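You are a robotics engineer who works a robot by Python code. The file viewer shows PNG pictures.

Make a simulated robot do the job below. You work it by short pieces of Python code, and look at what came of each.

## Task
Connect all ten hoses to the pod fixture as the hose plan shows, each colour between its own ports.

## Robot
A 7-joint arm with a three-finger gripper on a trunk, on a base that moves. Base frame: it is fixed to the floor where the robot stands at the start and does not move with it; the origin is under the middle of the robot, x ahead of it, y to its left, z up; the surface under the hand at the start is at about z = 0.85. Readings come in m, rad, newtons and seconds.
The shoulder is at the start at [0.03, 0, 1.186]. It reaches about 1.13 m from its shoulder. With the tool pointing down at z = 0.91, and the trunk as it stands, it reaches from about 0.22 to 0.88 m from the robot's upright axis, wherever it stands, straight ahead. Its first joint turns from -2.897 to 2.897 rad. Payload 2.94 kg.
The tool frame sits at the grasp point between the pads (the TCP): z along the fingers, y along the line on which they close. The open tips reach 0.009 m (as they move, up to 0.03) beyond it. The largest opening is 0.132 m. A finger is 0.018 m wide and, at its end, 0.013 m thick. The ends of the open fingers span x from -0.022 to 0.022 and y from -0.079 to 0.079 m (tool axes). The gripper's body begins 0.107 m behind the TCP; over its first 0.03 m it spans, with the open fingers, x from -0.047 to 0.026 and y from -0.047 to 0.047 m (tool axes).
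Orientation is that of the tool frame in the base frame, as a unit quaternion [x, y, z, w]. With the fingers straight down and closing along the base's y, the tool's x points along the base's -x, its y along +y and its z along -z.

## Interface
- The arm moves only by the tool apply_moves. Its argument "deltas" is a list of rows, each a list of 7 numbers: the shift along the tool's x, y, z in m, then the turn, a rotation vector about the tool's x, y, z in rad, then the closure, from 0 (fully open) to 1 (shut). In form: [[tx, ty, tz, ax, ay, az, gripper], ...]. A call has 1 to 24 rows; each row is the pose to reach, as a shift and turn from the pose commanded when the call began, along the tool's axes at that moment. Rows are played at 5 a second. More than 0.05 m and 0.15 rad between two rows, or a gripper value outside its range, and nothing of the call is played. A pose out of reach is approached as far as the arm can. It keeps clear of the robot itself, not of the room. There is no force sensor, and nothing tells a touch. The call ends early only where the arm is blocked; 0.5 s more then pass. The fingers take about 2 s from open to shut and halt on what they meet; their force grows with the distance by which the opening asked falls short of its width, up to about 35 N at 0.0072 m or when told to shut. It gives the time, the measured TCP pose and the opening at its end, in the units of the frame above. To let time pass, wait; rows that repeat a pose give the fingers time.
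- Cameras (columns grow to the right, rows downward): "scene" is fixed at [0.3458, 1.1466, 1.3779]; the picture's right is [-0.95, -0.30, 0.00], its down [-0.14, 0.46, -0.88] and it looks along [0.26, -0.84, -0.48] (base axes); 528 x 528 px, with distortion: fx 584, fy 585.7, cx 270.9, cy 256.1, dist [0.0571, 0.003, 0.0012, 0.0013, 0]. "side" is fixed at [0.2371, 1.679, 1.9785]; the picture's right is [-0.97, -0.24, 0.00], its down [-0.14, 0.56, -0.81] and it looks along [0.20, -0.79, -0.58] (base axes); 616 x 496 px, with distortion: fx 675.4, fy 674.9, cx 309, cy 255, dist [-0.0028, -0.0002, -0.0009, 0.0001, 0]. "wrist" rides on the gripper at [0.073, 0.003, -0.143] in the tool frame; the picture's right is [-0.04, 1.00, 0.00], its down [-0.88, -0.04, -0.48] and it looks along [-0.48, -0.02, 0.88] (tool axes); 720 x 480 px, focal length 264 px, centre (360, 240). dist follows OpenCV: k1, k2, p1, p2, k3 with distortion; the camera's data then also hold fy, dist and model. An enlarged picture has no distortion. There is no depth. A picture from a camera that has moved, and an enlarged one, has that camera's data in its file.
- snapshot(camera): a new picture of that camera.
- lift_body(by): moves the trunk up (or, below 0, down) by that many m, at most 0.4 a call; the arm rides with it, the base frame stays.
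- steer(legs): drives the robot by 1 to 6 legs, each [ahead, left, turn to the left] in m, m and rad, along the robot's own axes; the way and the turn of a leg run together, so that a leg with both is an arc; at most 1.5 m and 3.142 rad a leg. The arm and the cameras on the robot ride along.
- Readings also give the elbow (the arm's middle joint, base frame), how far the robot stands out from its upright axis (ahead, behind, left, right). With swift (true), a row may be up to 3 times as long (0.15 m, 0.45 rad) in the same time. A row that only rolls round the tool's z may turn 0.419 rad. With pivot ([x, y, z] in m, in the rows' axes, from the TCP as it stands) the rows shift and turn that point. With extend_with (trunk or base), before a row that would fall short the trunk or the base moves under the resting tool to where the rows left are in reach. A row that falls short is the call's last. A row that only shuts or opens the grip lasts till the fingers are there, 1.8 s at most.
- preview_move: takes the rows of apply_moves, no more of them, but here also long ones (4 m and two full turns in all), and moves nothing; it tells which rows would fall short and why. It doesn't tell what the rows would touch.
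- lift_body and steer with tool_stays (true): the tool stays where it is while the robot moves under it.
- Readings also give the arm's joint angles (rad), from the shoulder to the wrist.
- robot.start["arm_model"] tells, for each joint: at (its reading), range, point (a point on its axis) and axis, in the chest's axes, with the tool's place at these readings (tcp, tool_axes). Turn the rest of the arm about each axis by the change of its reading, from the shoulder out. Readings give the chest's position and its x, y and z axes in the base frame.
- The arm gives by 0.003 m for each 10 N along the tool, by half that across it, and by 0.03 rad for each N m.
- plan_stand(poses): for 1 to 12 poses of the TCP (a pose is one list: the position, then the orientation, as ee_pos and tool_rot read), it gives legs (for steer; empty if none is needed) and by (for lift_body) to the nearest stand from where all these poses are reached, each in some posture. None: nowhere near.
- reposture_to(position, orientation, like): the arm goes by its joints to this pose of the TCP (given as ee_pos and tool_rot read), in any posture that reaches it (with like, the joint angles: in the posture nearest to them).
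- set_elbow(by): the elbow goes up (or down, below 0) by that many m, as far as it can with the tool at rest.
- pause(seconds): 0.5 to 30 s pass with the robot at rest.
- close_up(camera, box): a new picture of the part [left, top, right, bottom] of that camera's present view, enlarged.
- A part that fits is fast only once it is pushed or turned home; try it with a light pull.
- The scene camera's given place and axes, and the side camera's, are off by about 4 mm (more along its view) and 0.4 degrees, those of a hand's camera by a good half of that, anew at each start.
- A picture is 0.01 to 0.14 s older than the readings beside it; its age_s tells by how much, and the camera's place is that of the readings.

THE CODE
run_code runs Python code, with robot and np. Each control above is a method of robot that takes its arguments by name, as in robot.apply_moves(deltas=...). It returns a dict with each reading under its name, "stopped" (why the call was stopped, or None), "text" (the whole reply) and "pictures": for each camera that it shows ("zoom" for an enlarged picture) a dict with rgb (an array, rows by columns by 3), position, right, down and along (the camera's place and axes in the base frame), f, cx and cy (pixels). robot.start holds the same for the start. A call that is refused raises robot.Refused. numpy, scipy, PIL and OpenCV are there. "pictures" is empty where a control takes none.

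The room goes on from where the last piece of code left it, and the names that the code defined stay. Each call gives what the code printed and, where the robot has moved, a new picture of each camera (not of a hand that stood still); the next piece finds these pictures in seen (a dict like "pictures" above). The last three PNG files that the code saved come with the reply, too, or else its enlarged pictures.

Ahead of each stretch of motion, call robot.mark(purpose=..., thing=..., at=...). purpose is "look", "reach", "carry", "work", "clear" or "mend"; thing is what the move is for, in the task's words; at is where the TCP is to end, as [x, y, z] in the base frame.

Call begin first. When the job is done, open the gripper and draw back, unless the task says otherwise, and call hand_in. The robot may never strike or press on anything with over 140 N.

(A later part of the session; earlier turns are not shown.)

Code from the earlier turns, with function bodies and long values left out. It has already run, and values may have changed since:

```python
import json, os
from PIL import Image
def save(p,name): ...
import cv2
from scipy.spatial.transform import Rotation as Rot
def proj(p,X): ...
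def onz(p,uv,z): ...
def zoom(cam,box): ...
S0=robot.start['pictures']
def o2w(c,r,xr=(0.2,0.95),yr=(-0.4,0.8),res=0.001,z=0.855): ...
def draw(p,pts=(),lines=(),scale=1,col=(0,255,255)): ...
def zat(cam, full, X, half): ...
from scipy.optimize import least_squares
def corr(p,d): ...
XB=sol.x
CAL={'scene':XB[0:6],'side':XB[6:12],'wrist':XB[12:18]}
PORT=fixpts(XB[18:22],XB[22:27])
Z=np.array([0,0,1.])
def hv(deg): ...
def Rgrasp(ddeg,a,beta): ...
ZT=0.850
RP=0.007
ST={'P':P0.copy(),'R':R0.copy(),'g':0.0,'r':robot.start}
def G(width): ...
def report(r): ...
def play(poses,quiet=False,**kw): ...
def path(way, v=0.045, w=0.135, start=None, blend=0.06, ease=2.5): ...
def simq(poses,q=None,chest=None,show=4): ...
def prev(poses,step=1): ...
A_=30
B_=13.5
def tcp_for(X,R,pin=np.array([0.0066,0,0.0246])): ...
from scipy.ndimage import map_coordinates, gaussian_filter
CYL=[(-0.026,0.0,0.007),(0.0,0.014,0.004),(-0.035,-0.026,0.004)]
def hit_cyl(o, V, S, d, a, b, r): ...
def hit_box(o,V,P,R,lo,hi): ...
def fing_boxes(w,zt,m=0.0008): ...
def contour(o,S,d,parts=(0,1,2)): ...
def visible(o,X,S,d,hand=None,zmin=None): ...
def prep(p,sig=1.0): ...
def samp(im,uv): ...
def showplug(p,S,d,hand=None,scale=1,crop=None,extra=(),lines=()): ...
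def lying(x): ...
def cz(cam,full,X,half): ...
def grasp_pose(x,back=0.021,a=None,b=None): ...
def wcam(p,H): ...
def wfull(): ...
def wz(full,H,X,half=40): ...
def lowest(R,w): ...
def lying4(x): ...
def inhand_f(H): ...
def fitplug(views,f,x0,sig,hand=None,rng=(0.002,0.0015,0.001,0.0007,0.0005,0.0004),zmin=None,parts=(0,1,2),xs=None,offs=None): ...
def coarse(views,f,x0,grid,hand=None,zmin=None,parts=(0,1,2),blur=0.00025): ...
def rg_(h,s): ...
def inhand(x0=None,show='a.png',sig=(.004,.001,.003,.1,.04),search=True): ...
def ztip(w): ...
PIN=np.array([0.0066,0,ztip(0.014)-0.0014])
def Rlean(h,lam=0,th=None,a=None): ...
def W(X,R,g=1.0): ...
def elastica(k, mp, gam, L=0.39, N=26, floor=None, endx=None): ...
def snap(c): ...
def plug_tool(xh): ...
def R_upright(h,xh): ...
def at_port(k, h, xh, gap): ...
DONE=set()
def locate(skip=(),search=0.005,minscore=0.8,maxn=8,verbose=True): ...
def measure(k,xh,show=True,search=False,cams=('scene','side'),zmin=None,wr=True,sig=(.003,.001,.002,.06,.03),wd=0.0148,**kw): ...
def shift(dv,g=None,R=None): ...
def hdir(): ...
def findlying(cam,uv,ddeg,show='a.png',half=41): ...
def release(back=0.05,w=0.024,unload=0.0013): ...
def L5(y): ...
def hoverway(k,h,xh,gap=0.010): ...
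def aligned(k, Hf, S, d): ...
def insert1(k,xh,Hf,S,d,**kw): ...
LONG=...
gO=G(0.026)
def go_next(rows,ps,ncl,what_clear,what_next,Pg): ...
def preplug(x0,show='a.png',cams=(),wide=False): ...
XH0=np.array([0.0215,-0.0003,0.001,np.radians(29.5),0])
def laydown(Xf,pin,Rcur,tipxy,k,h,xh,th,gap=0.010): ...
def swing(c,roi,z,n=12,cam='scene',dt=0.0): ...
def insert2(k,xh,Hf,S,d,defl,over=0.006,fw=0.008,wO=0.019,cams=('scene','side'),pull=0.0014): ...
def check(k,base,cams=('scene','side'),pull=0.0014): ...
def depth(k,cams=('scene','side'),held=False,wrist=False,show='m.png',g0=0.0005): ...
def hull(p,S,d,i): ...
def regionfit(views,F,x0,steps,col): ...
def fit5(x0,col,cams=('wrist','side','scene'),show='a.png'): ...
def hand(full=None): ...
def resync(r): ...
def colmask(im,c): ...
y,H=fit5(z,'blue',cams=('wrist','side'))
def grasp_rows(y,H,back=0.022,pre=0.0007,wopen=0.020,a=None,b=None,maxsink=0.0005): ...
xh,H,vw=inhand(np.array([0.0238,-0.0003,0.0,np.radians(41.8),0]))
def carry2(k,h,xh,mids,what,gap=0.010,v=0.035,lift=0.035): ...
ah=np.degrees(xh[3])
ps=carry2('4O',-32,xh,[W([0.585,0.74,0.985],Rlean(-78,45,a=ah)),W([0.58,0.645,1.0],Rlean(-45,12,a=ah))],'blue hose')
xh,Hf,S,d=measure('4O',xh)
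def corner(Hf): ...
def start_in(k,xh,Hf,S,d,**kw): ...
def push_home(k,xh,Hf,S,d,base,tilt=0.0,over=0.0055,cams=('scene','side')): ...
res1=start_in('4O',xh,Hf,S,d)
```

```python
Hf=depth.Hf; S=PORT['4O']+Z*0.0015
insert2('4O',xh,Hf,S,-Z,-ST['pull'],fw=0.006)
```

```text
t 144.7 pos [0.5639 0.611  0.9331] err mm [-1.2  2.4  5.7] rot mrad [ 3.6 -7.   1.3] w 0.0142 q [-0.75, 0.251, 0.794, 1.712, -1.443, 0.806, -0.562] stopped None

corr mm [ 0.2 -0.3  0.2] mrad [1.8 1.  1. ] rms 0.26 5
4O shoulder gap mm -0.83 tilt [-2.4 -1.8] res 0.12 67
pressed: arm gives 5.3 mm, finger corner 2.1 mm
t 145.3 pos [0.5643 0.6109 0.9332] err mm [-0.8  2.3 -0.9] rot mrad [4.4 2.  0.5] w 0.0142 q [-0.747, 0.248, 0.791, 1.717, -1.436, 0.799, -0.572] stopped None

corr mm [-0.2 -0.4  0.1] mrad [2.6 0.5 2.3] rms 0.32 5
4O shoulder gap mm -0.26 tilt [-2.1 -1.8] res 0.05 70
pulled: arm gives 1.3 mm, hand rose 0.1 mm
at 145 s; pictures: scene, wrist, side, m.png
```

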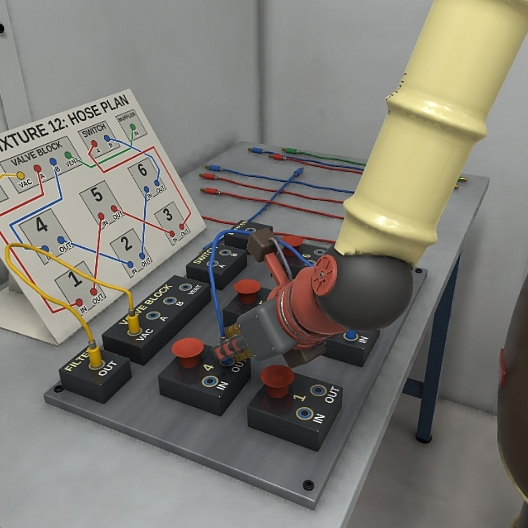

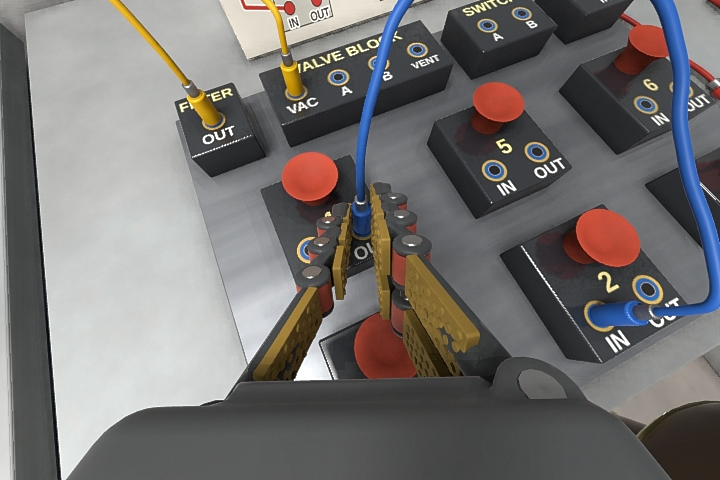

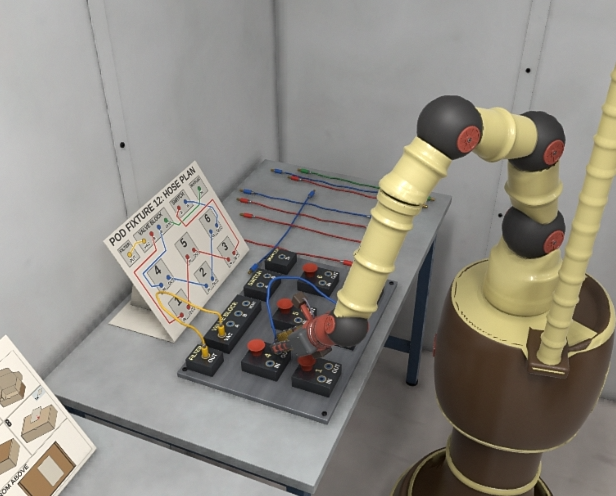

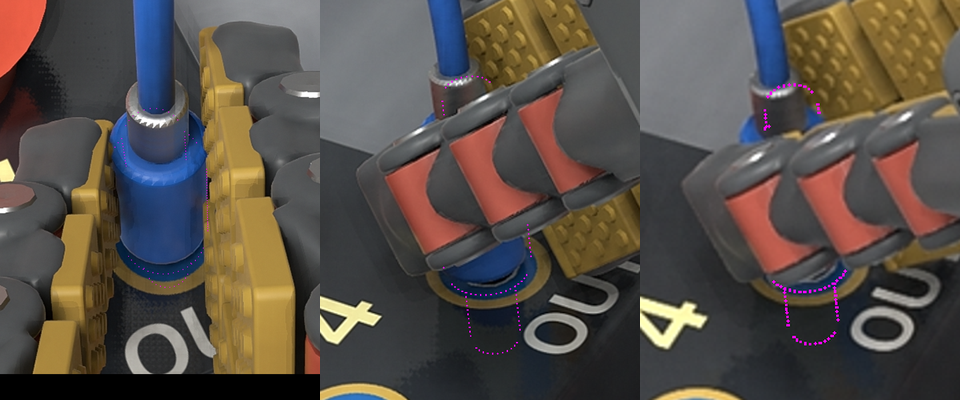

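```python
def depth(k,cams=('scene','side'),held=False,wrist=False,show='m.png',g0=0.0005,big=False):
    views=[]; hd=None; X=PORT[k]+Z*0.02
    if held or wrist:
        Hf,f=locate(verbose=False); depth.Hf=Hf; hd=(Hf[0],Hf[1],max(ST['r']['grip_width'],0.0148),0.028)
        views.append(wcam(zat('wrist',f,X,40),Hf))
    for c in cams: views.append(cz(c,robot.snapshot(camera=c)['pictures'][c],X,44 if c=='scene' else 41))
    def F(x):
        d=np.array([x[3],x[4],-1.]); d/=np.linalg.norm(d); return PORT[k]+np.array([x[1],x[2],-0.006])-d*(x[0]+0.006),d
    x0=np.array([g0,-0.0001,0,0,0]); zmin=0.897+0.012; t=0.12 if big else 0.06
    xs=coarse(views,F,x0,[np.arange(-0.001,0.0041,0.001),[0],[0],rg_(t,.02),rg_(t,.02)],hand=hd,zmin=zmin,parts=(0,2),blur=0.0004)
    x,e,n=fitplug(views,F,x0,[.003,.0003,.0003,.08,.08],hand=hd,xs=xs,rng=(0.001,0.0007,0.0005,0.0004),zmin=zmin,parts=(0,2))
    S,d=F(x); depth.Sd=(S,d)
    print(k,'shoulder gap mm %.2f'%((S[2]-0.897)*1e3),'at',np.round((S-PORT[k])[:2]*1e3,1),'tilt',np.round(np.degrees(x[3:]),1),'res %.2f'%e,n)
    if show:
        ims=[]
        for p in views:
            I=showplug(p,S,d,hand=hd,scale=2); u,v=proj(p,S-0.014*d)[0]*2; hh=0.032*p['f']/((S-p['position'])@p['along'])*2
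            ims.append(np.array(I.crop((int(u-hh*.8),int(v-hh),int(u+hh*.8),int(v+hh))).resize((400,500),Image.LANCZOS)))
        Image.fromarray(np.hstack(ims)).save(show)
    return S[2]-0.897
depth('4O',held=True,big=True)
save(zat('scene',snap('scene'),PORT['4O']+Z*0.015,30),'a.png')
```

```text
corr mm [-0.2 -0.4  0.1] mrad [2.6 0.5 2.4] rms 0.32 5
4O shoulder gap mm 1.24 at [ 0.7 -0.3] tilt [-6.1  2.2] res 0.02 98
at 145 s; pictures: m.png, a.png
```

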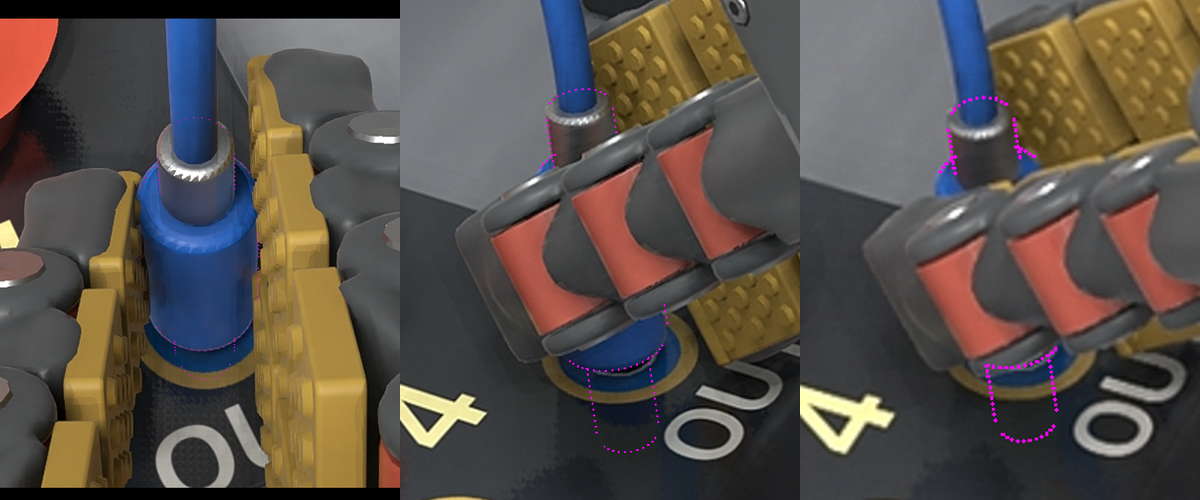

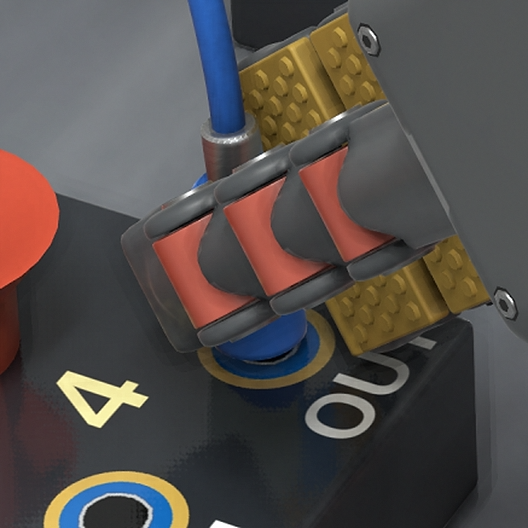

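```python
base4=depth.Hf[0][2]-ST['P'][2]+ST['pull']
robot.mark(purpose='mend',thing='straighten the blue plug in pod 4 OUT',at=[float(v) for v in ST['P']])
u=-Z*ST['pull']; gO2=G(0.019); dv=Z*0.003+hdir()*0.002
play([shift(u,1.0),shift(u,gO2),shift(u+dv,gO2),shift(u+dv,1.0)])
depth('4O',held=True,big=True); print(corner(depth.Hf))
```

```text
t 147.0 pos [0.5676 0.6073 0.9346] err mm [ 0.9 -0.1 -1.2] rot mrad [-4.2  4.5  0.9] w 0.0142 q [-0.745, 0.248, 0.787, 1.717, -1.433, 0.805, -0.583] stopped None

corr mm [0.  0.3 0.7] mrad [3.4 0.9 2.8] rms 0.38 5
4O shoulder gap mm 1.40 at [-0.7  0.5] tilt [ 3.5 -5.8] res 0.11 52
0.003650967915539205
at 147 s; pictures: scene, wrist, side, m.png
```

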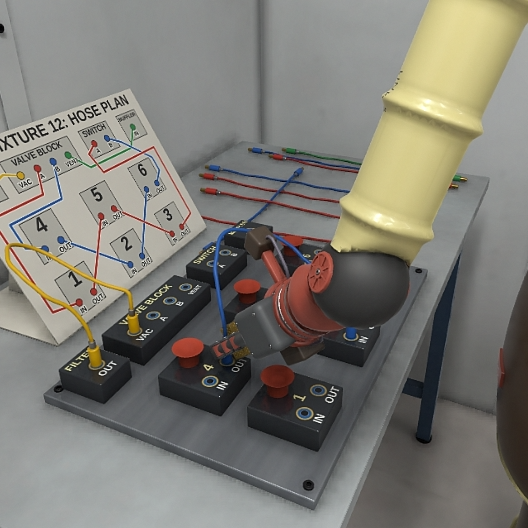

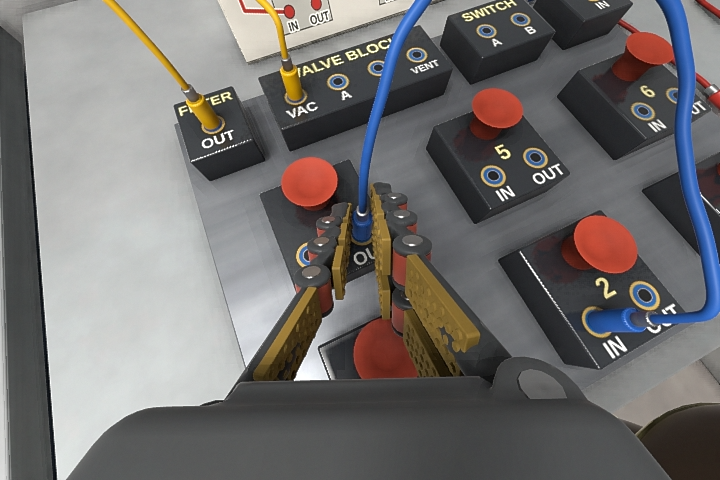

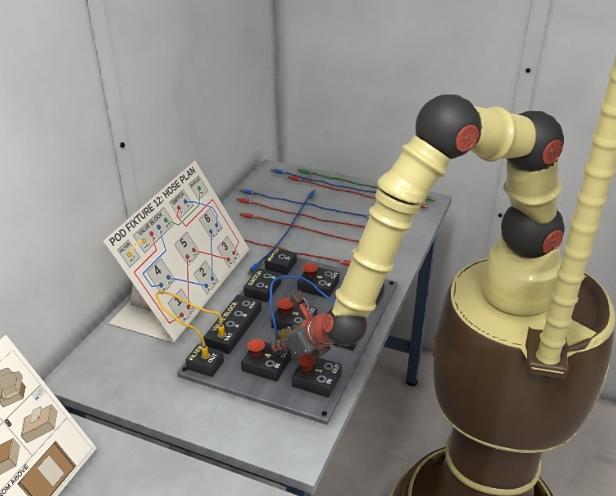

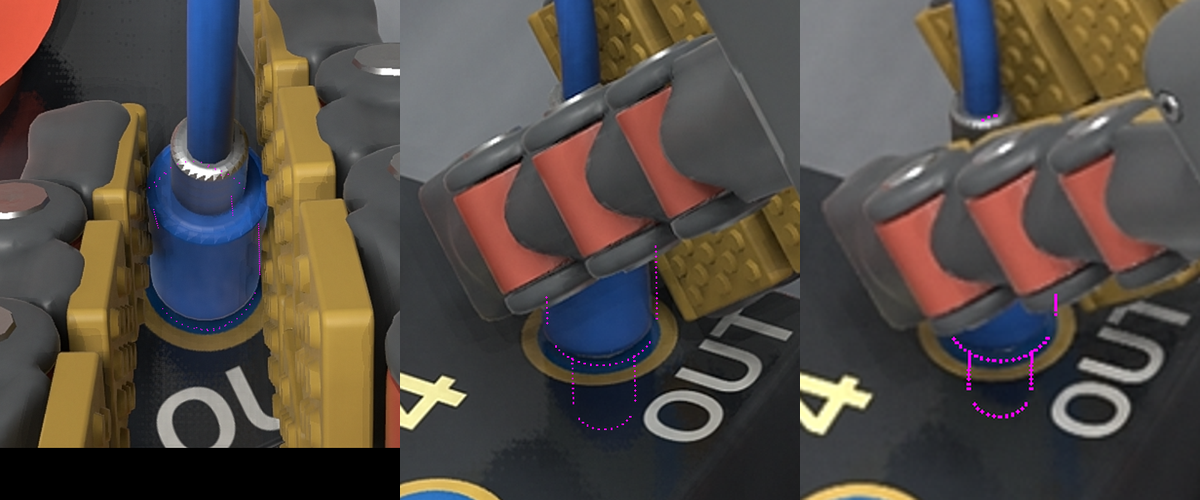

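```python
def contour(o,S,d,parts=(0,1,2)):
    v=o-S; e1=v-(v@d)*d; D=np.linalg.norm(e1); e1/=D; e2=np.cross(d,e1); X=[];Tn=[]; ax=v@d
    def arc(s,r,ph):
        X.append(S+s*d+r*(np.cos(ph)[:,None]*e1+np.sin(ph)[:,None]*e2)); Tn.append(-np.sin(ph)[:,None]*e1+np.cos(ph)[:,None]*e2)
    for i in parts:
        a,b,r=CYL[i]; th=np.arccos(r/D)
        for sg in(1,-1):
            n=np.cos(th)*e1+sg*np.sin(th)*e2; s=np.linspace(a+.0015,b-.0015,int((b-a)/.001))
            X.append(S+s[:,None]*d+r*n); Tn.append(np.tile(d,(len(s),1)))
        for s,out in((a,-1),(b,1)):
            if (i==1 and out<0) or (i==2 and out>0): continue
            ph=np.linspace(-1.1,1.1,int(r*2.2/.0008)) if i!=2 else np.array([-1.25,-1.1,-.95,-.8,.8,.95,1.1,1.25])
            arc(s-out*0.0003,r-0.0003,ph+np.pi*((ax-s)*out>0))
    if 2 in parts:
        arc(-0.026,0.0041,np.linspace(-1.2,1.2,16)); arc(-0.036,0.0025,np.linspace(-1.1,1.1,10))
    return np.concatenate(X),np.concatenate(Tn)
depth('4O',held=True,big=True); print(corner(depth.Hf))
f,H=wfull(); save(zat('wrist',f,PORT['4O']+Z*0.02,25),'a.png')
```

```text
corr mm [0.  0.3 0.7] mrad [3.4 0.9 2.8] rms 0.38 5
4O shoulder gap mm 1.33 at [ 0.2 -0.1] tilt [-1.4  1.2] res 0.01 93
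0.003648472280068149
at 147 s; pictures: m.png, a.png
```

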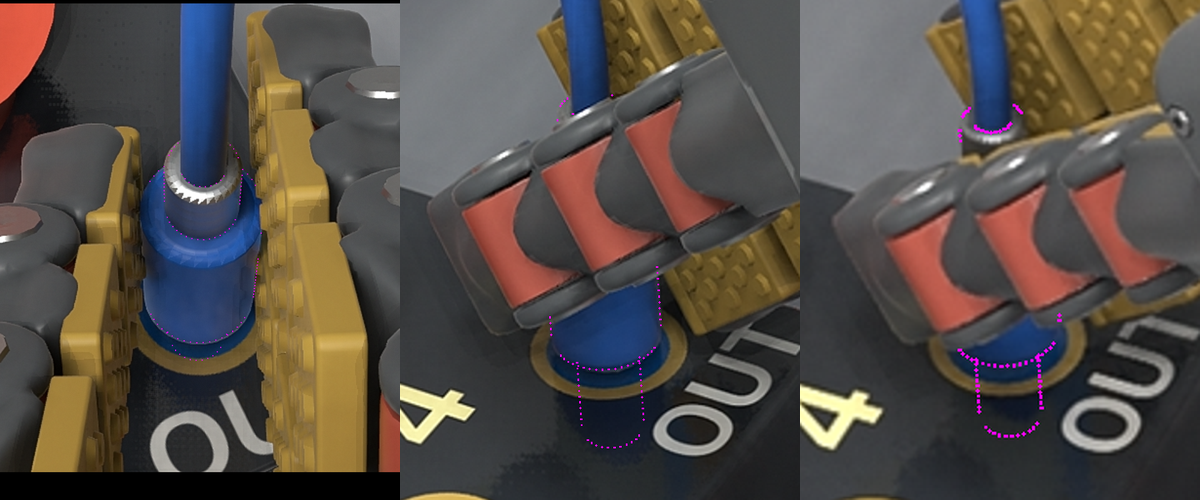

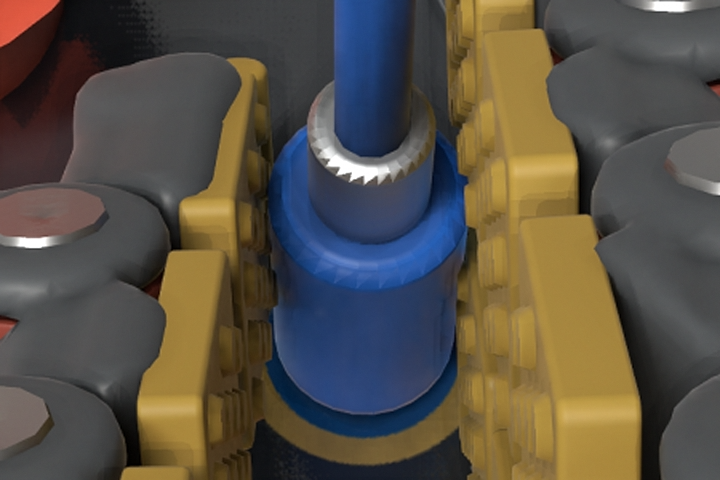

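```python
base4=depth.Hf[0][2]-ST['P'][2]
robot.mark(purpose='work',thing='press the blue plug home in pod 4 OUT',at=[float(v) for v in ST['P']-Z*0.001])
play([shift(-Z*z) for z in(0.0025,0.005,0.0072)])
check('4O',base4,pull=0.002)
```

```text
t 147.9 pos [0.5677 0.6083 0.9326] err mm [1.  0.9 4. ] rot mrad [-6.  -1.5  1.2] w 0.0142 q [-0.747, 0.258, 0.789, 1.709, -1.436, 0.81, -0.579] stopped None

corr mm [-0.4 -0.5  0.7] mrad [2.  1.8 1.6] rms 0.32 5
4O shoulder gap mm 0.94 at [-0.1  0.2] tilt [ 0.8 -1. ] res 0.10 91
pressed: arm gives 5.8 mm, finger corner 2.2 mm
t 148.8 pos [0.5678 0.6078 0.9328] err mm [ 1.1  0.4 -3.5] rot mrad [1.8 5.6 3.5] w 0.0142 q [-0.744, 0.243, 0.792, 1.721, -1.443, 0.799, -0.572] stopped None

corr mm [ 0.1 -0.4  0.7] mrad [2.7 0.2 2.1] rms 0.33 5
4O shoulder gap mm 0.20 at [ 0.1 -0.2] tilt [-1.6  1.2] res 0.00 89
pulled: arm gives 1.8 mm, hand rose 0.2 mm
at 149 s; pictures: scene, wrist, side, m.png
```

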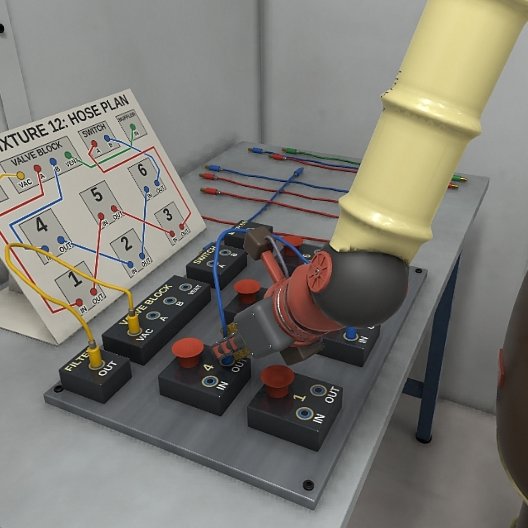

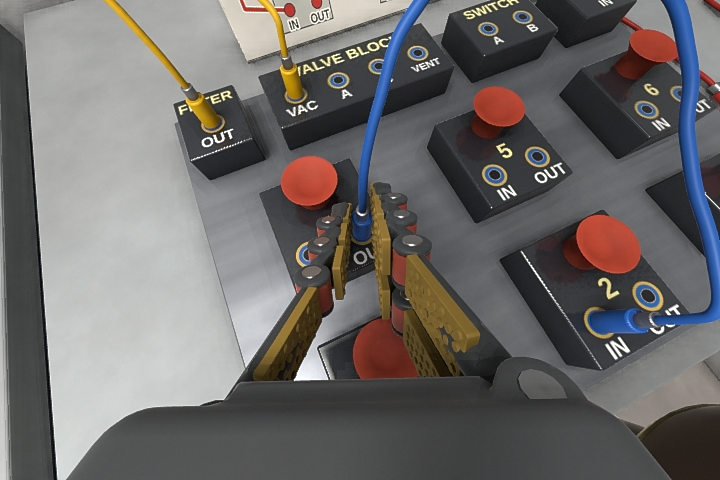

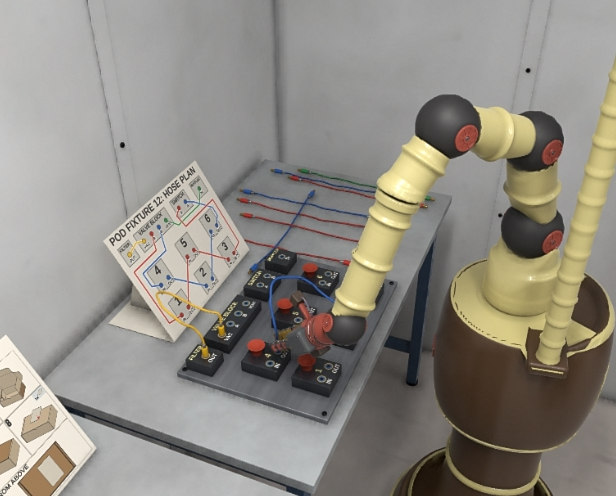

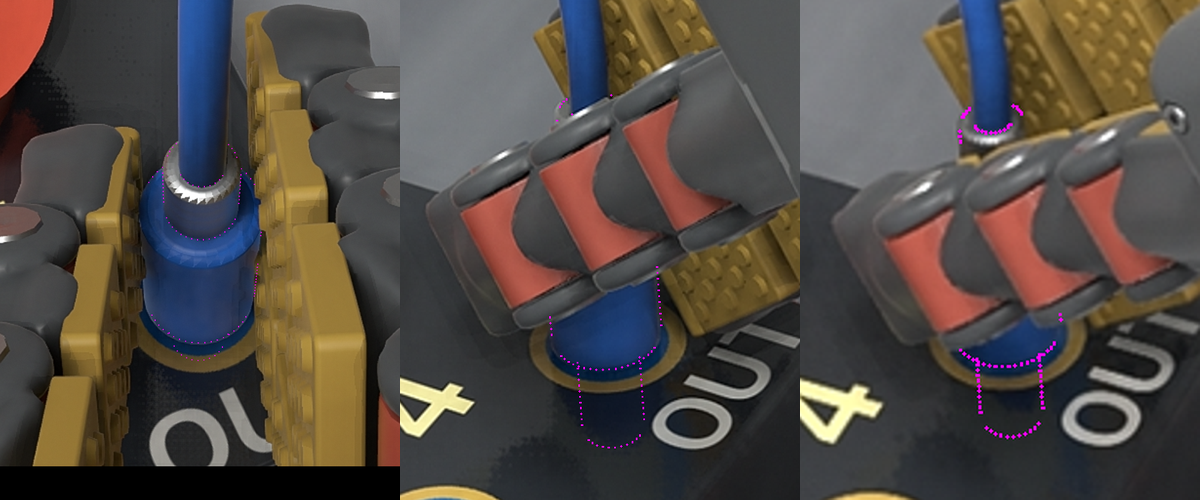

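```python
DONE.add('4O')
def findlying(uv,ddeg,col,cams=('side','scene'),cam='side',show='b.png'):
    X=onz(snap(cam),uv,ZT+RP); y,_=fit5(np.array([X[0],X[1],np.radians(ddeg)]),col,cams=cams,show=show); return y
yR=findlying(proj(S0['side'],o2w(804,100))[0],-8,'red')
Pg,Rg=grasp_pose(yR[:3],0.022)
rows,st,wb=release(unload=ST['pull'])
way=[W([0.50,0.63,1.10],Rlean(-40,20),gO),W([0.54,0.48,1.21],Rlean(-85,55),gO),W([0.68,0.16,1.15],Rlean(-160,82),gO),(Pg-0.12*Rg[:,2],Rg,gO),(Pg-0.04*Rg[:,2],Rg,gO)]
ps=path([wb]+way,start=st,blend=0.05); simq(ps)
```

```text
plug [0.8458 0.0015] -5.3 table dz 0.4 mm, incline 0.3 deg res 0.00 341
0 [0.5616 0.6109 0.9409] [-0.75  0.24  0.78  1.73 -1.42  0.81 -0.58] 
4 [0.4965 0.6399 1.08  ] [-0.86  0.03  0.56  1.88 -0.98  0.93 -0.9 ] 
8 [0.507  0.5783 1.1662] [-0.61 -0.06  0.39  1.86 -0.53  1.   -1.18] 
12 [0.5374 0.494  1.2293] [-0.24 -0.03  0.28  1.73 -0.12  1.17 -1.39] 
16 [0.5884 0.3707 1.2142] [ 0.09  0.01  0.29  1.69  0.07  1.05 -1.32] 
20 [0.6413 0.2437 1.1916] [ 0.36  0.13  0.31  1.6   0.26  0.93 -1.19] 
24 [0.6956 0.1209 1.1359] [ 0.55  0.34  0.32  1.44  0.46  0.82 -1.07] 
28 [0.7529 0.0067 1.0134] [ 0.67  0.68  0.33  1.18  0.68  0.75 -1.05] 
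32 [ 0.8084 -0.0092  0.9157] [ 0.64  0.94  0.3   0.98  0.74  0.7  -1.01]
at 149 s; pictures: b.png
```

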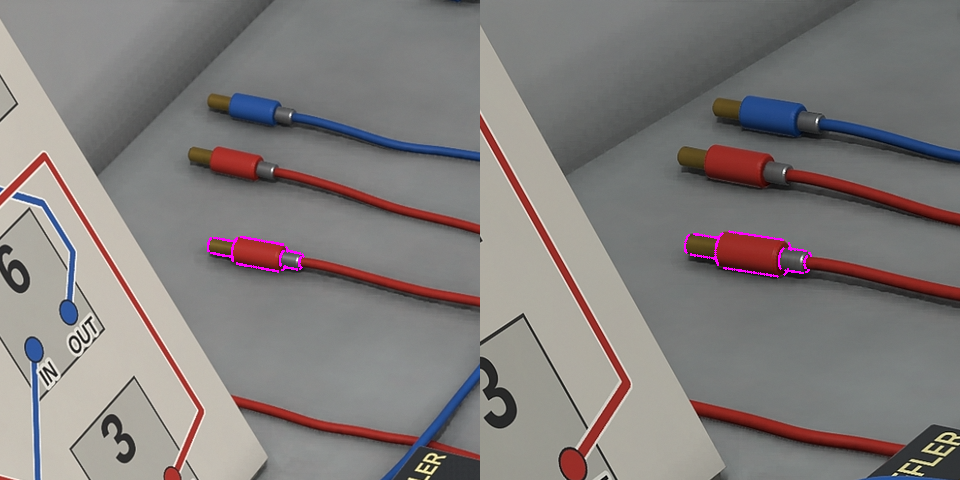

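```python
r=go_next(rows,ps,5,'blue plug in pod 4 OUT','red hose, first plug',Pg)
y,H=fit5(yR,'red',cams=('wrist','scene'))
ims=[]
for k in('F','VAC','2I','4O'):
    depth(k,show='t.png'); ims.append(np.array(Image.open('t.png'))[:,:400])
Image.fromarray(np.hstack(ims)).save('m.png'); os.remove('t.png')
```

```text
t 151.7 pos [0.4972 0.6412 1.0806] err mm [0.7 1.3 0.6] rot mrad [1.7 1.6 4.8] w 0.0245 q [-0.867, 0.026, 0.559, 1.878, -0.977, 0.93, -0.902] stopped None
t 155.7 pos [0.6156 0.3073 1.202 ] err mm [ 0.8  0.1 -0.9] rot mrad [-0.8  2.4 -1.4] w 0.0256 q [0.229, 0.047, 0.319, 1.651, 0.154, 0.988, -1.246] stopped None
t 159.6 pos [ 0.8085 -0.0096  0.9144] err mm [ 0.1 -0.4 -1.3] rot mrad [ 4.1  2.3 -3.6] w 0.0256 q [0.637, 0.892, 0.347, 0.983, 0.744, 0.693, -1.009] stopped None
plug [ 0.8468 -0.0018] -5.0 table dz -1.0 mm, incline -0.6 deg res 0.01 158
F shoulder gap mm 0.72 at [0.2 0.1] tilt [-1.5 -0.5] res 0.01 182
VAC shoulder gap mm 0.10 at [ 0.2 -0.2] tilt [-1.7  1.6] res 0.01 179
2I shoulder gap mm 0.92 at [-0.1  0. ] tilt [-0.2 -0.2] res 0.00 182
4O shoulder gap mm -0.14 at [ 0.2 -0.2] tilt [-1.8  1.7] res 0.00 179
at 160 s; pictures: scene, wrist, side, a.png, m.png
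```

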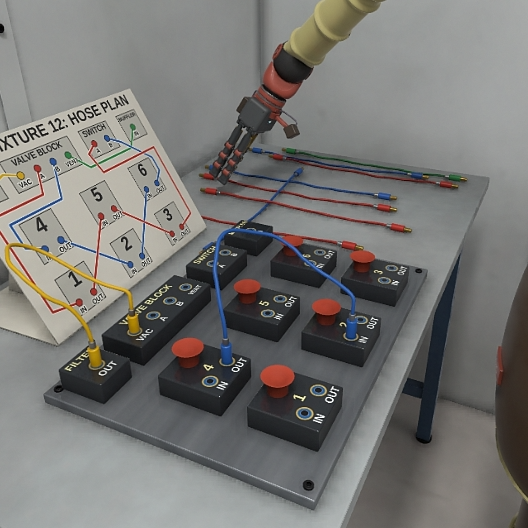

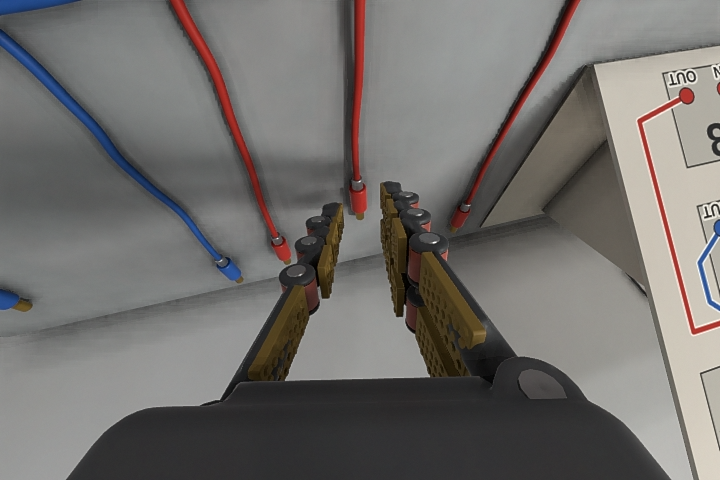

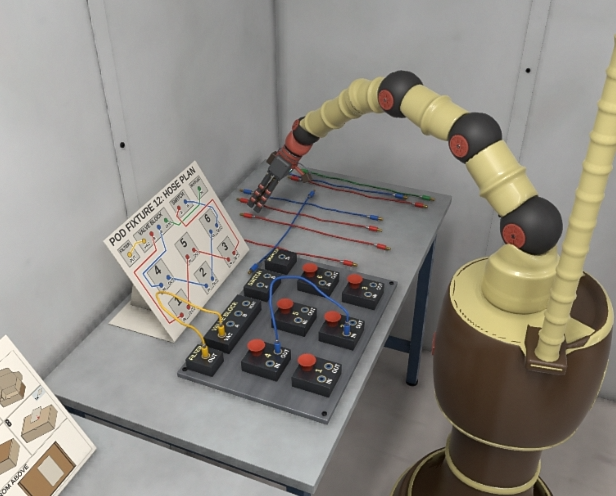

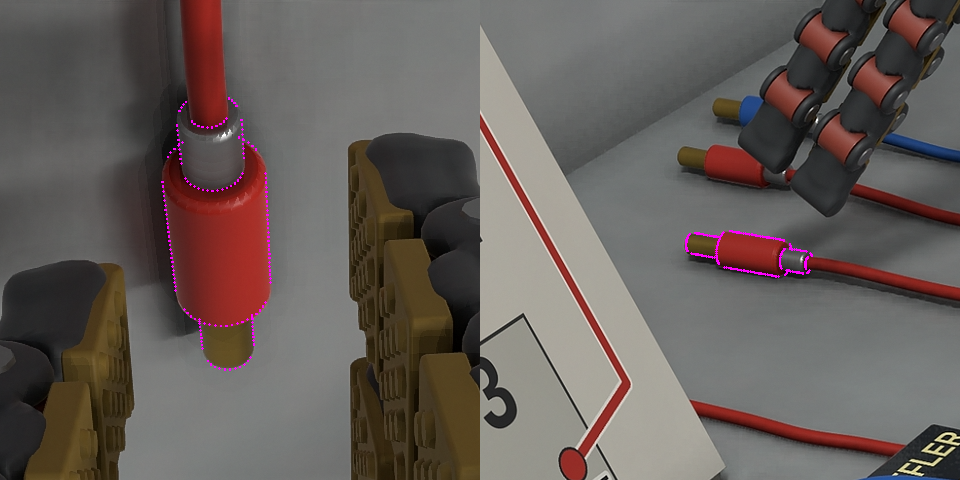

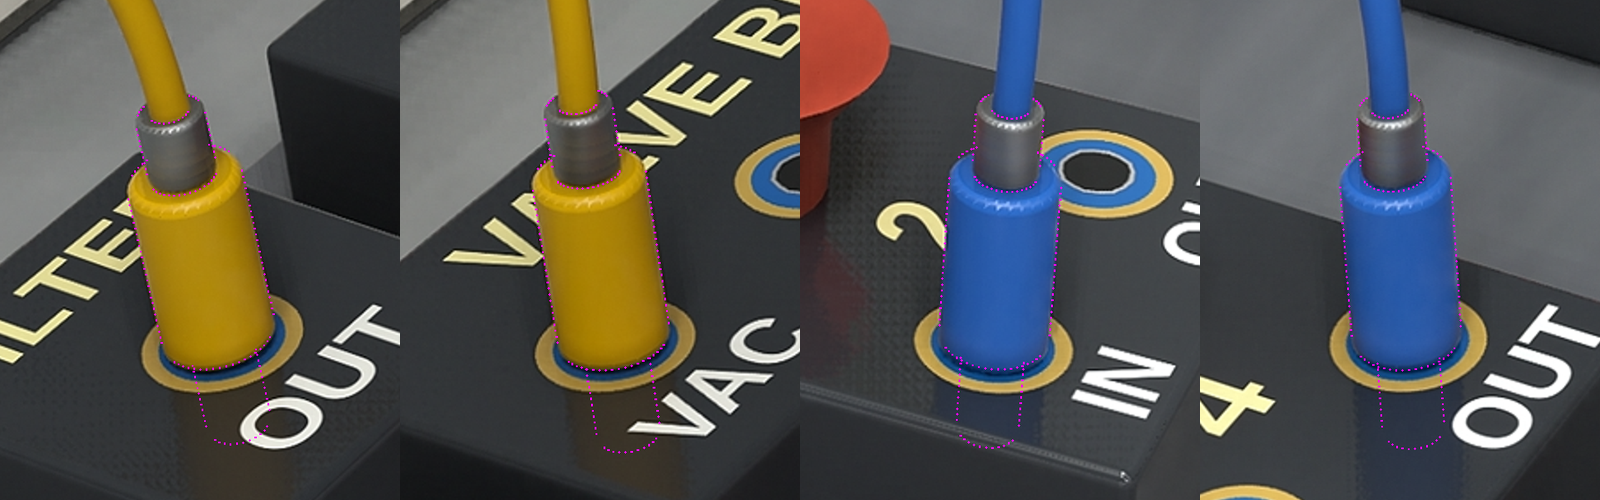

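```python
from scipy.interpolate import BSpline
from scipy.ndimage import distance_transform_edt
_cm=colmask
def colmask(im,c):
    if c=='yellow':
        h=cv2.cvtColor(im,cv2.COLOR_RGB2HSV).astype(int); return (h[...,0]>17)&(h[...,0]<30)&(h[...,1]>170)&(h[...,2]>110)
    return _cm(im,c)
ARCH={}
def archviews():
    return [corr(zoom('scene',[0,130,430,560-32]),CAL['scene']),corr(zoom('side',[140,200,400,430]),CAL['side'])]
def fitarch(a,b,col,views,lean=None,n=9):
    A=PORT[a]+Z*0.0365; B=PORT[b]+Z*0.0365; D=np.linalg.norm(B-A); nrm=np.cross(Z,(B-A)/D)
    kn=np.r_[0,0,0,np.linspace(0,1,n-2),1,1,1]; t=np.linspace(0,1,60); M=BSpline.design_matrix(t,kn,3).toarray()
    dts=[]
    for p in views:
        m=colmask(p['rgb'],col); dts.append((distance_transform_edt(~m)-distance_transform_edt(m)).astype(np.float32))
    def ctrl(x): return np.r_[[A,A+Z*0.018],x.reshape(-1,3),[B+Z*0.018,B]]
    def res(x,cap):
        C=ctrl(x); P=M@C; seg=np.linalg.norm(np.diff(P,axis=0),axis=1); out=[(seg-0.39/59)/0.001,np.diff(C,2,axis=0).ravel()/0.03]
        for p,dt in zip(views,dts):
            uv=proj(p,P); dd=map_coordinates(dt,[uv[:,1]-.5,uv[:,0]-.5],order=1,mode='nearest')+2.0; dd=np.maximum(dd,0)/p['f']*np.linalg.norm(P-p['position'],axis=1)
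            out.append(cap*np.tanh(dd/cap)/0.002)
        return np.concatenate(out)
    best=None; hgt=0.5*np.sqrt(max(0.37**2-D**2,0.001))*0.9
    for ln in ([-60,-35,-12,12,35,60] if lean is None else [lean]):
        u=np.linspace(0,1,n)[2:-2]; s=np.sin(np.pi*u)**0.7; up=Z*np.cos(np.radians(ln))+nrm*np.sin(np.radians(ln))
        x=(A+(B-A)*(0.5+(u-0.5)*1.2)[:,None]+up*(hgt*s)[:,None]).ravel()
        for cap in(0.03,0.008): r=least_squares(res,x,args=(cap,),x_scale=0.01,diff_step=1e-4,max_nfev=25); x=r.x
        if best is None or r.cost<best.cost: best=r
    P=M@ctrl(best.x); ARCH[a+'-'+b]=P; print(a,b,'cost %.0f'%best.cost,'top',P[P[:,2].argmax()],'mid',P[30]); return P
def showarch(views,name='a.png'):
    Image.fromarray(np.hstack([np.array(draw(p,lines=list(ARCH.values()),col=(255,0,255)))[:500] for p in views])).save(name)
V_=archviews(); fitarch('4O','2I','blue',V_); fitarch('F','VAC','yellow',V_); showarch(V_)
thF=XB[21]; UV=(np.array([np.sin(thF),-np.cos(thF),0]),np.array([np.cos(thF),np.sin(thF),0]))
cupoff=np.array([0.5745,0.2982,0.9189])-PORT['6I']; CUPS=[PORT[n+'I']+cupoff for n in '123456']; print(cupoff@UV[0],cupoff@UV[1])
HBOX=[((-.024,-.027,-.04),(.024,.027,.028)),((-.024,-.045,-.107),(.024,.045,-.04)),((-.026,-.047,-.18),(.026,.047,-.107)),((-.047,-.025,-.165),(-.026,.025,-.107)),((-.036,-.036,-.27),(.036,.036,-.18)),((.026,-.008,-.185),(.07,.008,-.15)),((.06,-.016,-.172),(.095,.02,-.135)),((-.045,-.045,-.315),(.045,.045,-.225))]
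def handdist(P,R,X):
    x=(X-P)@R; return np.min([np.linalg.norm(np.maximum(np.maximum(np.array(lo)-x,x-np.array(hi)),0),axis=1) for lo,hi in HBOX],axis=0)
def obstacles(skip=()):
    O={k:P for k,P in ARCH.items() if k not in skip}
    for k in DONE:
        if k not in skip: O['plug'+k]=np.array([PORT[k]+Z*z+0.006*hv(a) for z in(.005,.015,.025,.035) for a in range(0,360,60)])
    O['cups']=np.array([c+0.018*hv(a) for c in CUPS for a in range(0,360,45)]); return O
def clear(poses,skip=()):
    O=obstacles(skip); out={k:min(handdist(p,r,X).min() for p,r,g in poses) for k,X in O.items()}
    return {k:int(v*1e3) for k,v in sorted(out.items(),key=lambda t:t[1]) if v<0.04}
def scan(k,hs,xh=XH0,up=0.12):
    for h in hs:
        P,R,_=at_port(k,h,xh,-0.0145); print(k,h,'seat',clear([(P,R,1)]),'| from above',clear([(P+Z*z,R,1) for z in np.arange(0,up,0.02)]))
scan('5I',range(-20,111,15)); scan('1O',[-60,-45,-30,-10]); scan('VA',range(0,91,15))
```

```text
4O 2I cost 50 top [0.6028 0.525  1.0368] mid [0.5841 0.486  1.0279]
F VAC cost 72 top [0.8335 0.6473 1.0421] mid [0.8428 0.6251 1.0374]
0.021437794516142833 0.043339863278392086
5I -20 seat {'4O-2I': 0, 'cups': 2, 'plug2I': 14} | from above {'4O-2I': 0, 'cups': 2, 'plug2I': 14}
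5I -5 seat {'4O-2I': 0, 'cups': 0, 'plug2I': 13} | from above {'4O-2I': 0, 'cups': 0, 'plug2I': 13}
5I 10 seat {'4O-2I': 0, 'cups': 1, 'plug2I': 12} | from above {'4O-2I': 0, 'cups': 1, 'plug2I': 12}
5I 25 seat {'4O-2I': 0, 'cups': 0, 'plug2I': 20} | from above {'4O-2I': 0, 'cups': 0, 'plug2I': 20}
5I 40 seat {'cups': 3, '4O-2I': 4} | from above {'4O-2I': 0, 'cups': 3}
5I 55 seat {'cups': 3, '4O-2I': 16} | from above {'4O-2I': 0, 'cups': 3}
5I 70 seat {'cups': 2, '4O-2I': 28} | from above {'4O-2I': 0, 'cups': 2}
5I 85 seat {'cups': 0, '4O-2I': 39} | from above {'4O-2I': 0, 'cups': 0}
5I 100 seat {'cups': 0} | from above {'4O-2I': 0, 'cups': 0}
1O -60 seat {'cups': 4} | from above {'cups': 4}
1O -45 seat {'cups': 7} | from above {'cups': 7}
1O -30 seat {'cups': 13} | from above {'cups': 13}
1O -10 seat {'cups': 20} | from above {'cups': 20}
VA 0 seat {'4O-2I': 0, 'plugVAC': 9, 'F-VAC': 14, 'cups': 20, 'plug4O': 26} | from above {'4O-2I': 0, 'plugVAC': 9, 'F-VAC': 14, 'cups': 20, 'plug4O': 26}
VA 15 seat {'4O-2I': 0, 'plugVAC': 8, 'F-VAC': 13, 'cups': 19} | from above {'4O-2I': 0, 'plugVAC': 8, 'F-VAC': 13, 'cups': 19}
VA 30 seat {'4O-2I': 0, 'plugVAC': 12, 'F-VAC': 17, 'cups': 18} | from above {'4O-2I': 0, 'plugVAC': 12, 'F-VAC': 17, 'cups': 18}
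VA 45 seat {'4O-2I': 10, 'plugVAC': 18, 'cups': 19, 'F-VAC': 24} | from above {'4O-2I': 9, 'plugVAC': 18, 'cups': 19, 'F-VAC': 24}
VA 60 seat {'plugVAC': 23, 'cups': 25, 'F-VAC': 29} | from above {'plugVAC': 23, 'cups': 25, 'F-VAC': 29}
VA 75 seat {'plugVAC': 26, 'F-VAC': 32, 'cups': 35} | from above {'plugVAC': 26, 'F-VAC': 32, 'cups': 35}
VA 90 seat {'plugVAC': 26, 'F-VAC': 32} | from above {'plugVAC': 26, 'F-VAC': 32}
at 160 s; pictures: a.png
```

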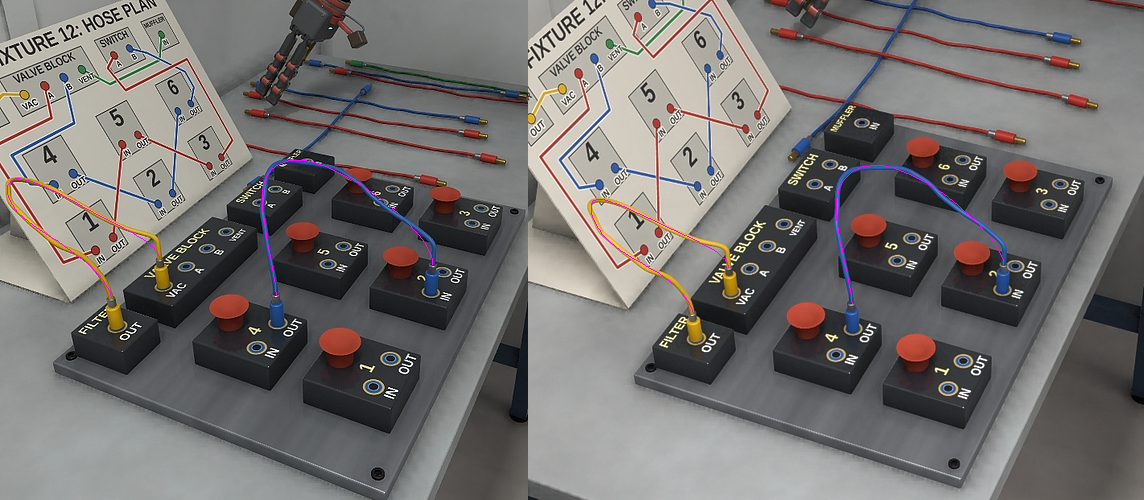

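```python
def timed(way,v=0.045,w=0.135,start=None,blend=0.06,ease=2.5,maxn=24):
    # like path, but split into calls that each start and end smoothly
    fine=path(way,v=v/8,w=w/8,start=start,blend=blend,ease=0.0); st=start or (ST['P'],ST['R'],ST['g']); fine=[st]+fine
    tot=(len(fine)-1)/8; k=int(np.ceil(tot/(maxn-ease))); n=int(np.ceil(tot/k+ease)); out=[]
    t=np.arange(n)+0.5; sp=np.minimum(1,np.minimum(t,n-t)/ease); c=np.cumsum(sp)/sp.sum()
    for j in range(k):
        seg=[]
        for ci in c:
            u=(j+ci)/k*(len(fine)-1); i=min(int(u),len(fine)-2); f_=u-i; a,b=fine[i],fine[i+1]
            seg.append((a[0]+(b[0]-a[0])*f_,a[1]@Rot.from_rotvec(Rot.from_matrix(a[1].T@b[1]).as_rotvec()*f_).as_matrix(),a[2]+(b[2]-a[2])*f_))
        out.append(seg)
    out[-1][-1]=fine[-1]; return out
def playall(segs):
    for s in segs: r=play(s)
    return r
def flat(segs): return [p for s in segs for p in s]
r=play(grasp_rows(y,H,back=0.022))
xh,H,vw=inhand(XH0)
robot.mark(purpose='carry',thing='red hose to pod 1 OUT',at=[float(v) for v in at_port('1O',-35,xh,0)[0]])
s1=timed([shift([-0.008,0,0.04]),W([0.69,0.025,1.06],Rlean(188,88)),W([0.55,0.09,1.19],Rlean(210,84)),W([0.47,0.135,1.28],Rlean(232,80)),W([0.45,0.16,1.44],Rlean(258,75))],ease=4,blend=0.04,v=0.046)
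s2=timed([W([0.52,0.45,1.48],Rlean(305,58,-55)),W([0.64,0.70,1.42],Rlean(328,40,-5)),W([0.70,0.745,1.30],Rlean(330,30,30))],start=s1[-1][-1],ease=5.5,blend=0.1,v=0.046)
print([len(s) for s in s1+s2]); simq(flat(s1+s2),show=6)
```

```text
room -1.0 sink -1.0 up 1.4
t 162.0 pos [ 0.8329 -0.006   0.8818] err mm [1.3 0.5 1.1] rot mrad [4.9 2.7 4.9] w 0.014 q [0.62, 1.0, 0.321, 0.89, 0.738, 0.698, -0.991] stopped None
in hand mm [21.31 -0.28  1.29] deg [29.8 -0.5] res 0.061 123 sd [0.8 0.  0.7 5.9 2.1]
[21, 22]
0 [ 0.8305 -0.0065  0.8861] [ 0.62  1.    0.32  0.89  0.73  0.7  -0.98] 
6 [0.7075 0.0189 1.0579] [ 0.66  0.45  0.42  1.32  0.6   0.68 -1.17] 
12 [0.5288 0.0978 1.2364] [ 0.76  0.02  0.36  1.59  0.44  1.12 -1.55] 
18 [0.4524 0.156  1.4449] [ 0.7  -0.    0.15  1.34  0.25  1.76 -1.97] 
24 [0.4639 0.2227 1.475 ] [ 0.53 -0.04  0.12  1.33  0.19  1.8  -2.03] 
30 [0.5245 0.4728 1.4988] [-0.2   0.02  0.09  1.23 -0.07  1.78 -2.03] 
36 [0.6279 0.7045 1.4307] [-0.7   0.47  0.06  0.89 -0.52  1.79 -2.12] 
42 [0.6824 0.7605 1.3127] [-0.81  0.55  0.2   0.99 -0.86  1.56 -1.96]
at 162 s; pictures: scene, wrist, side, a.png
```

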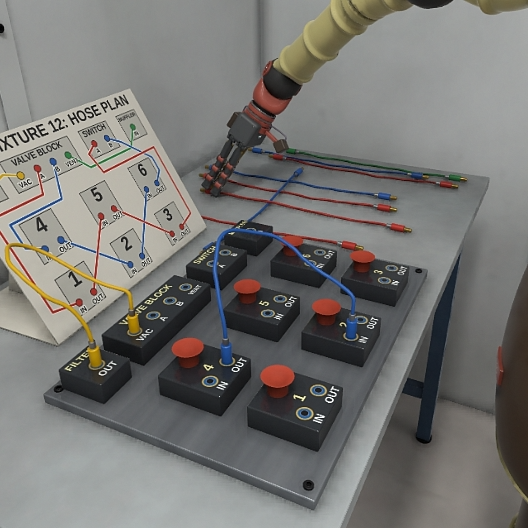

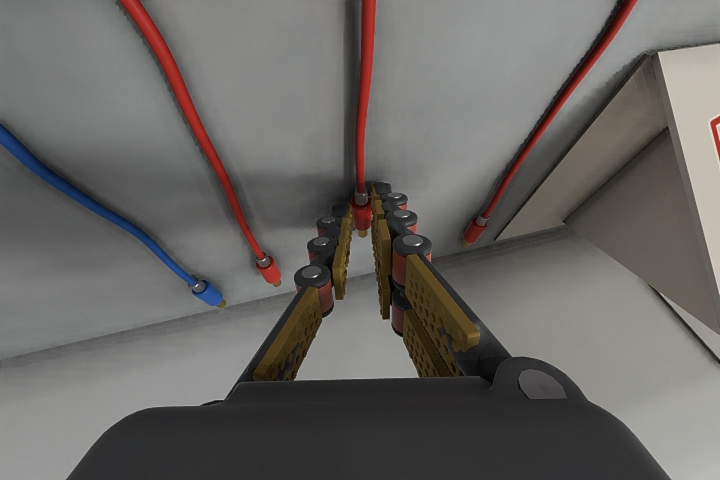

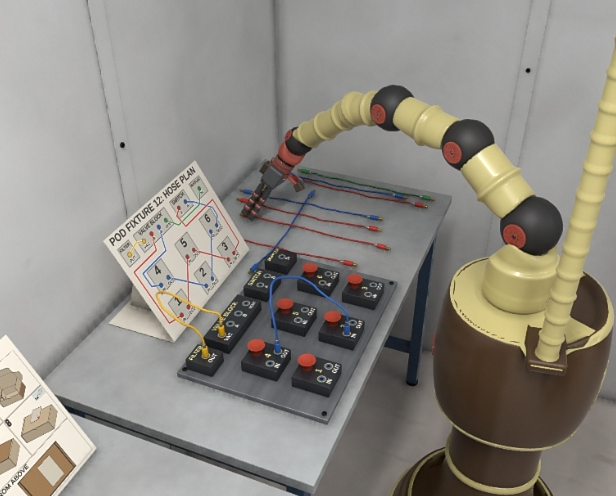

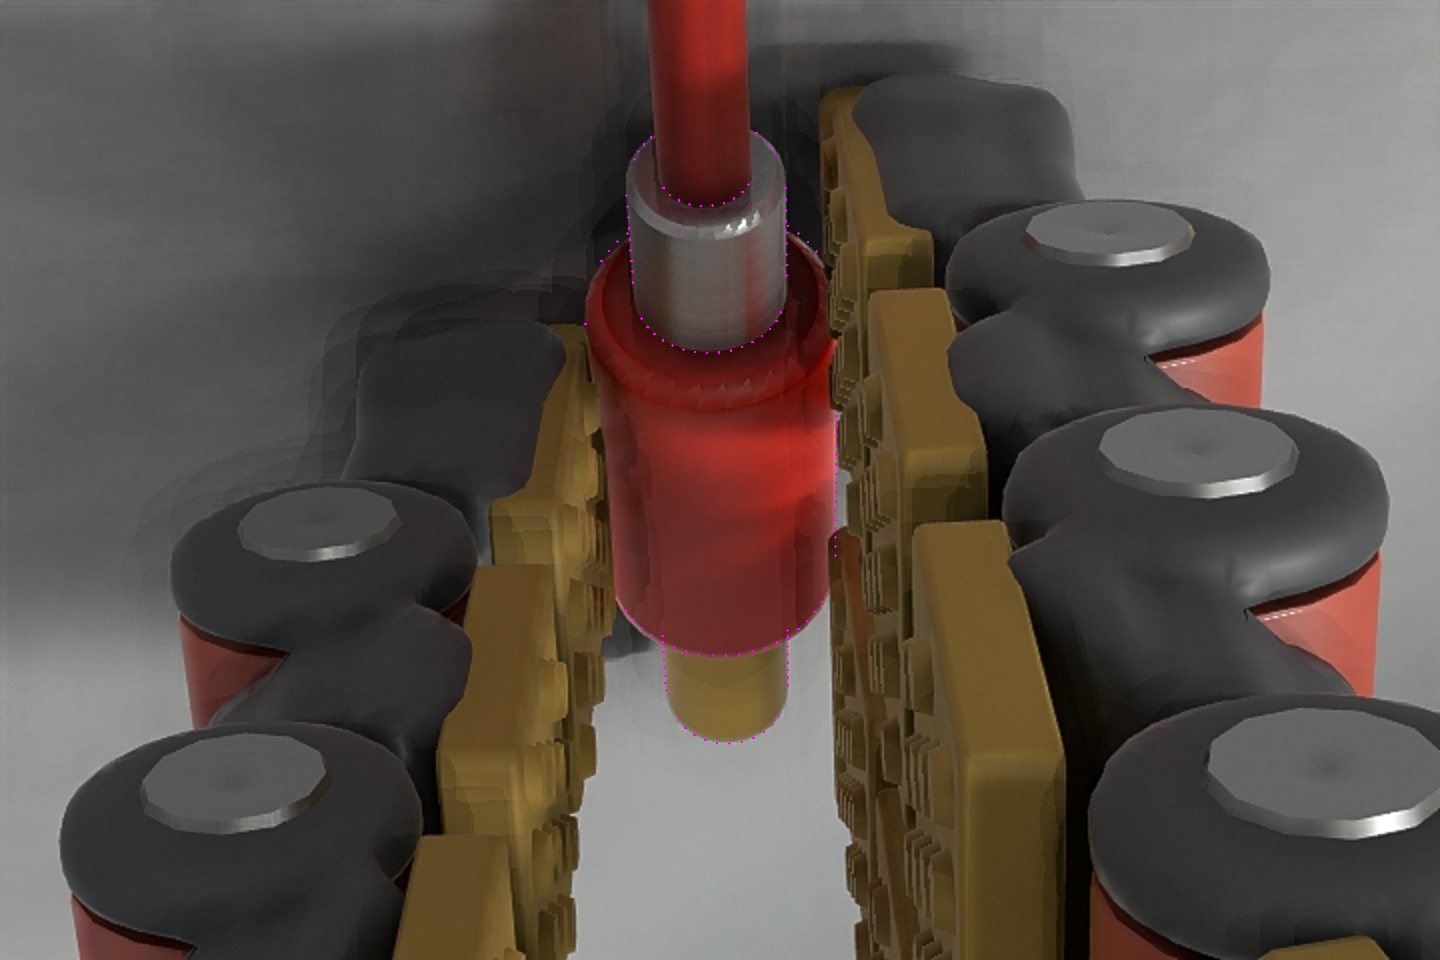

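```python
s2=timed([W([0.51,0.45,1.48],Rlean(305,58,-55)),W([0.61,0.73,1.43],Rlean(328,40,-5)),W([0.70,0.745,1.30],Rlean(330,30,30))],start=s1[-1][-1],ease=5.5,blend=0.09,v=0.046)
print([len(s) for s in s2])
r=playall(s1+s2)
```

```text
[23]
t 166.8 pos [0.451  0.1592 1.4669] err mm [ 1.1 -0.5  0.2] rot mrad [ 4.   4.5 -1.4] w 0.014 q [0.691, 0.019, 0.136, 1.278, 0.241, 1.827, -2.002] stopped None
t 172.7 pos [0.6845 0.7599 1.3133] err mm [ 2.1 -0.6  0.6] rot mrad [-2.1 -1.4  1.9] w 0.014 q [-0.808, 0.518, 0.222, 1.004, -0.857, 1.545, -1.965] stopped None
at 173 s; pictures: scene, wrist, side
```

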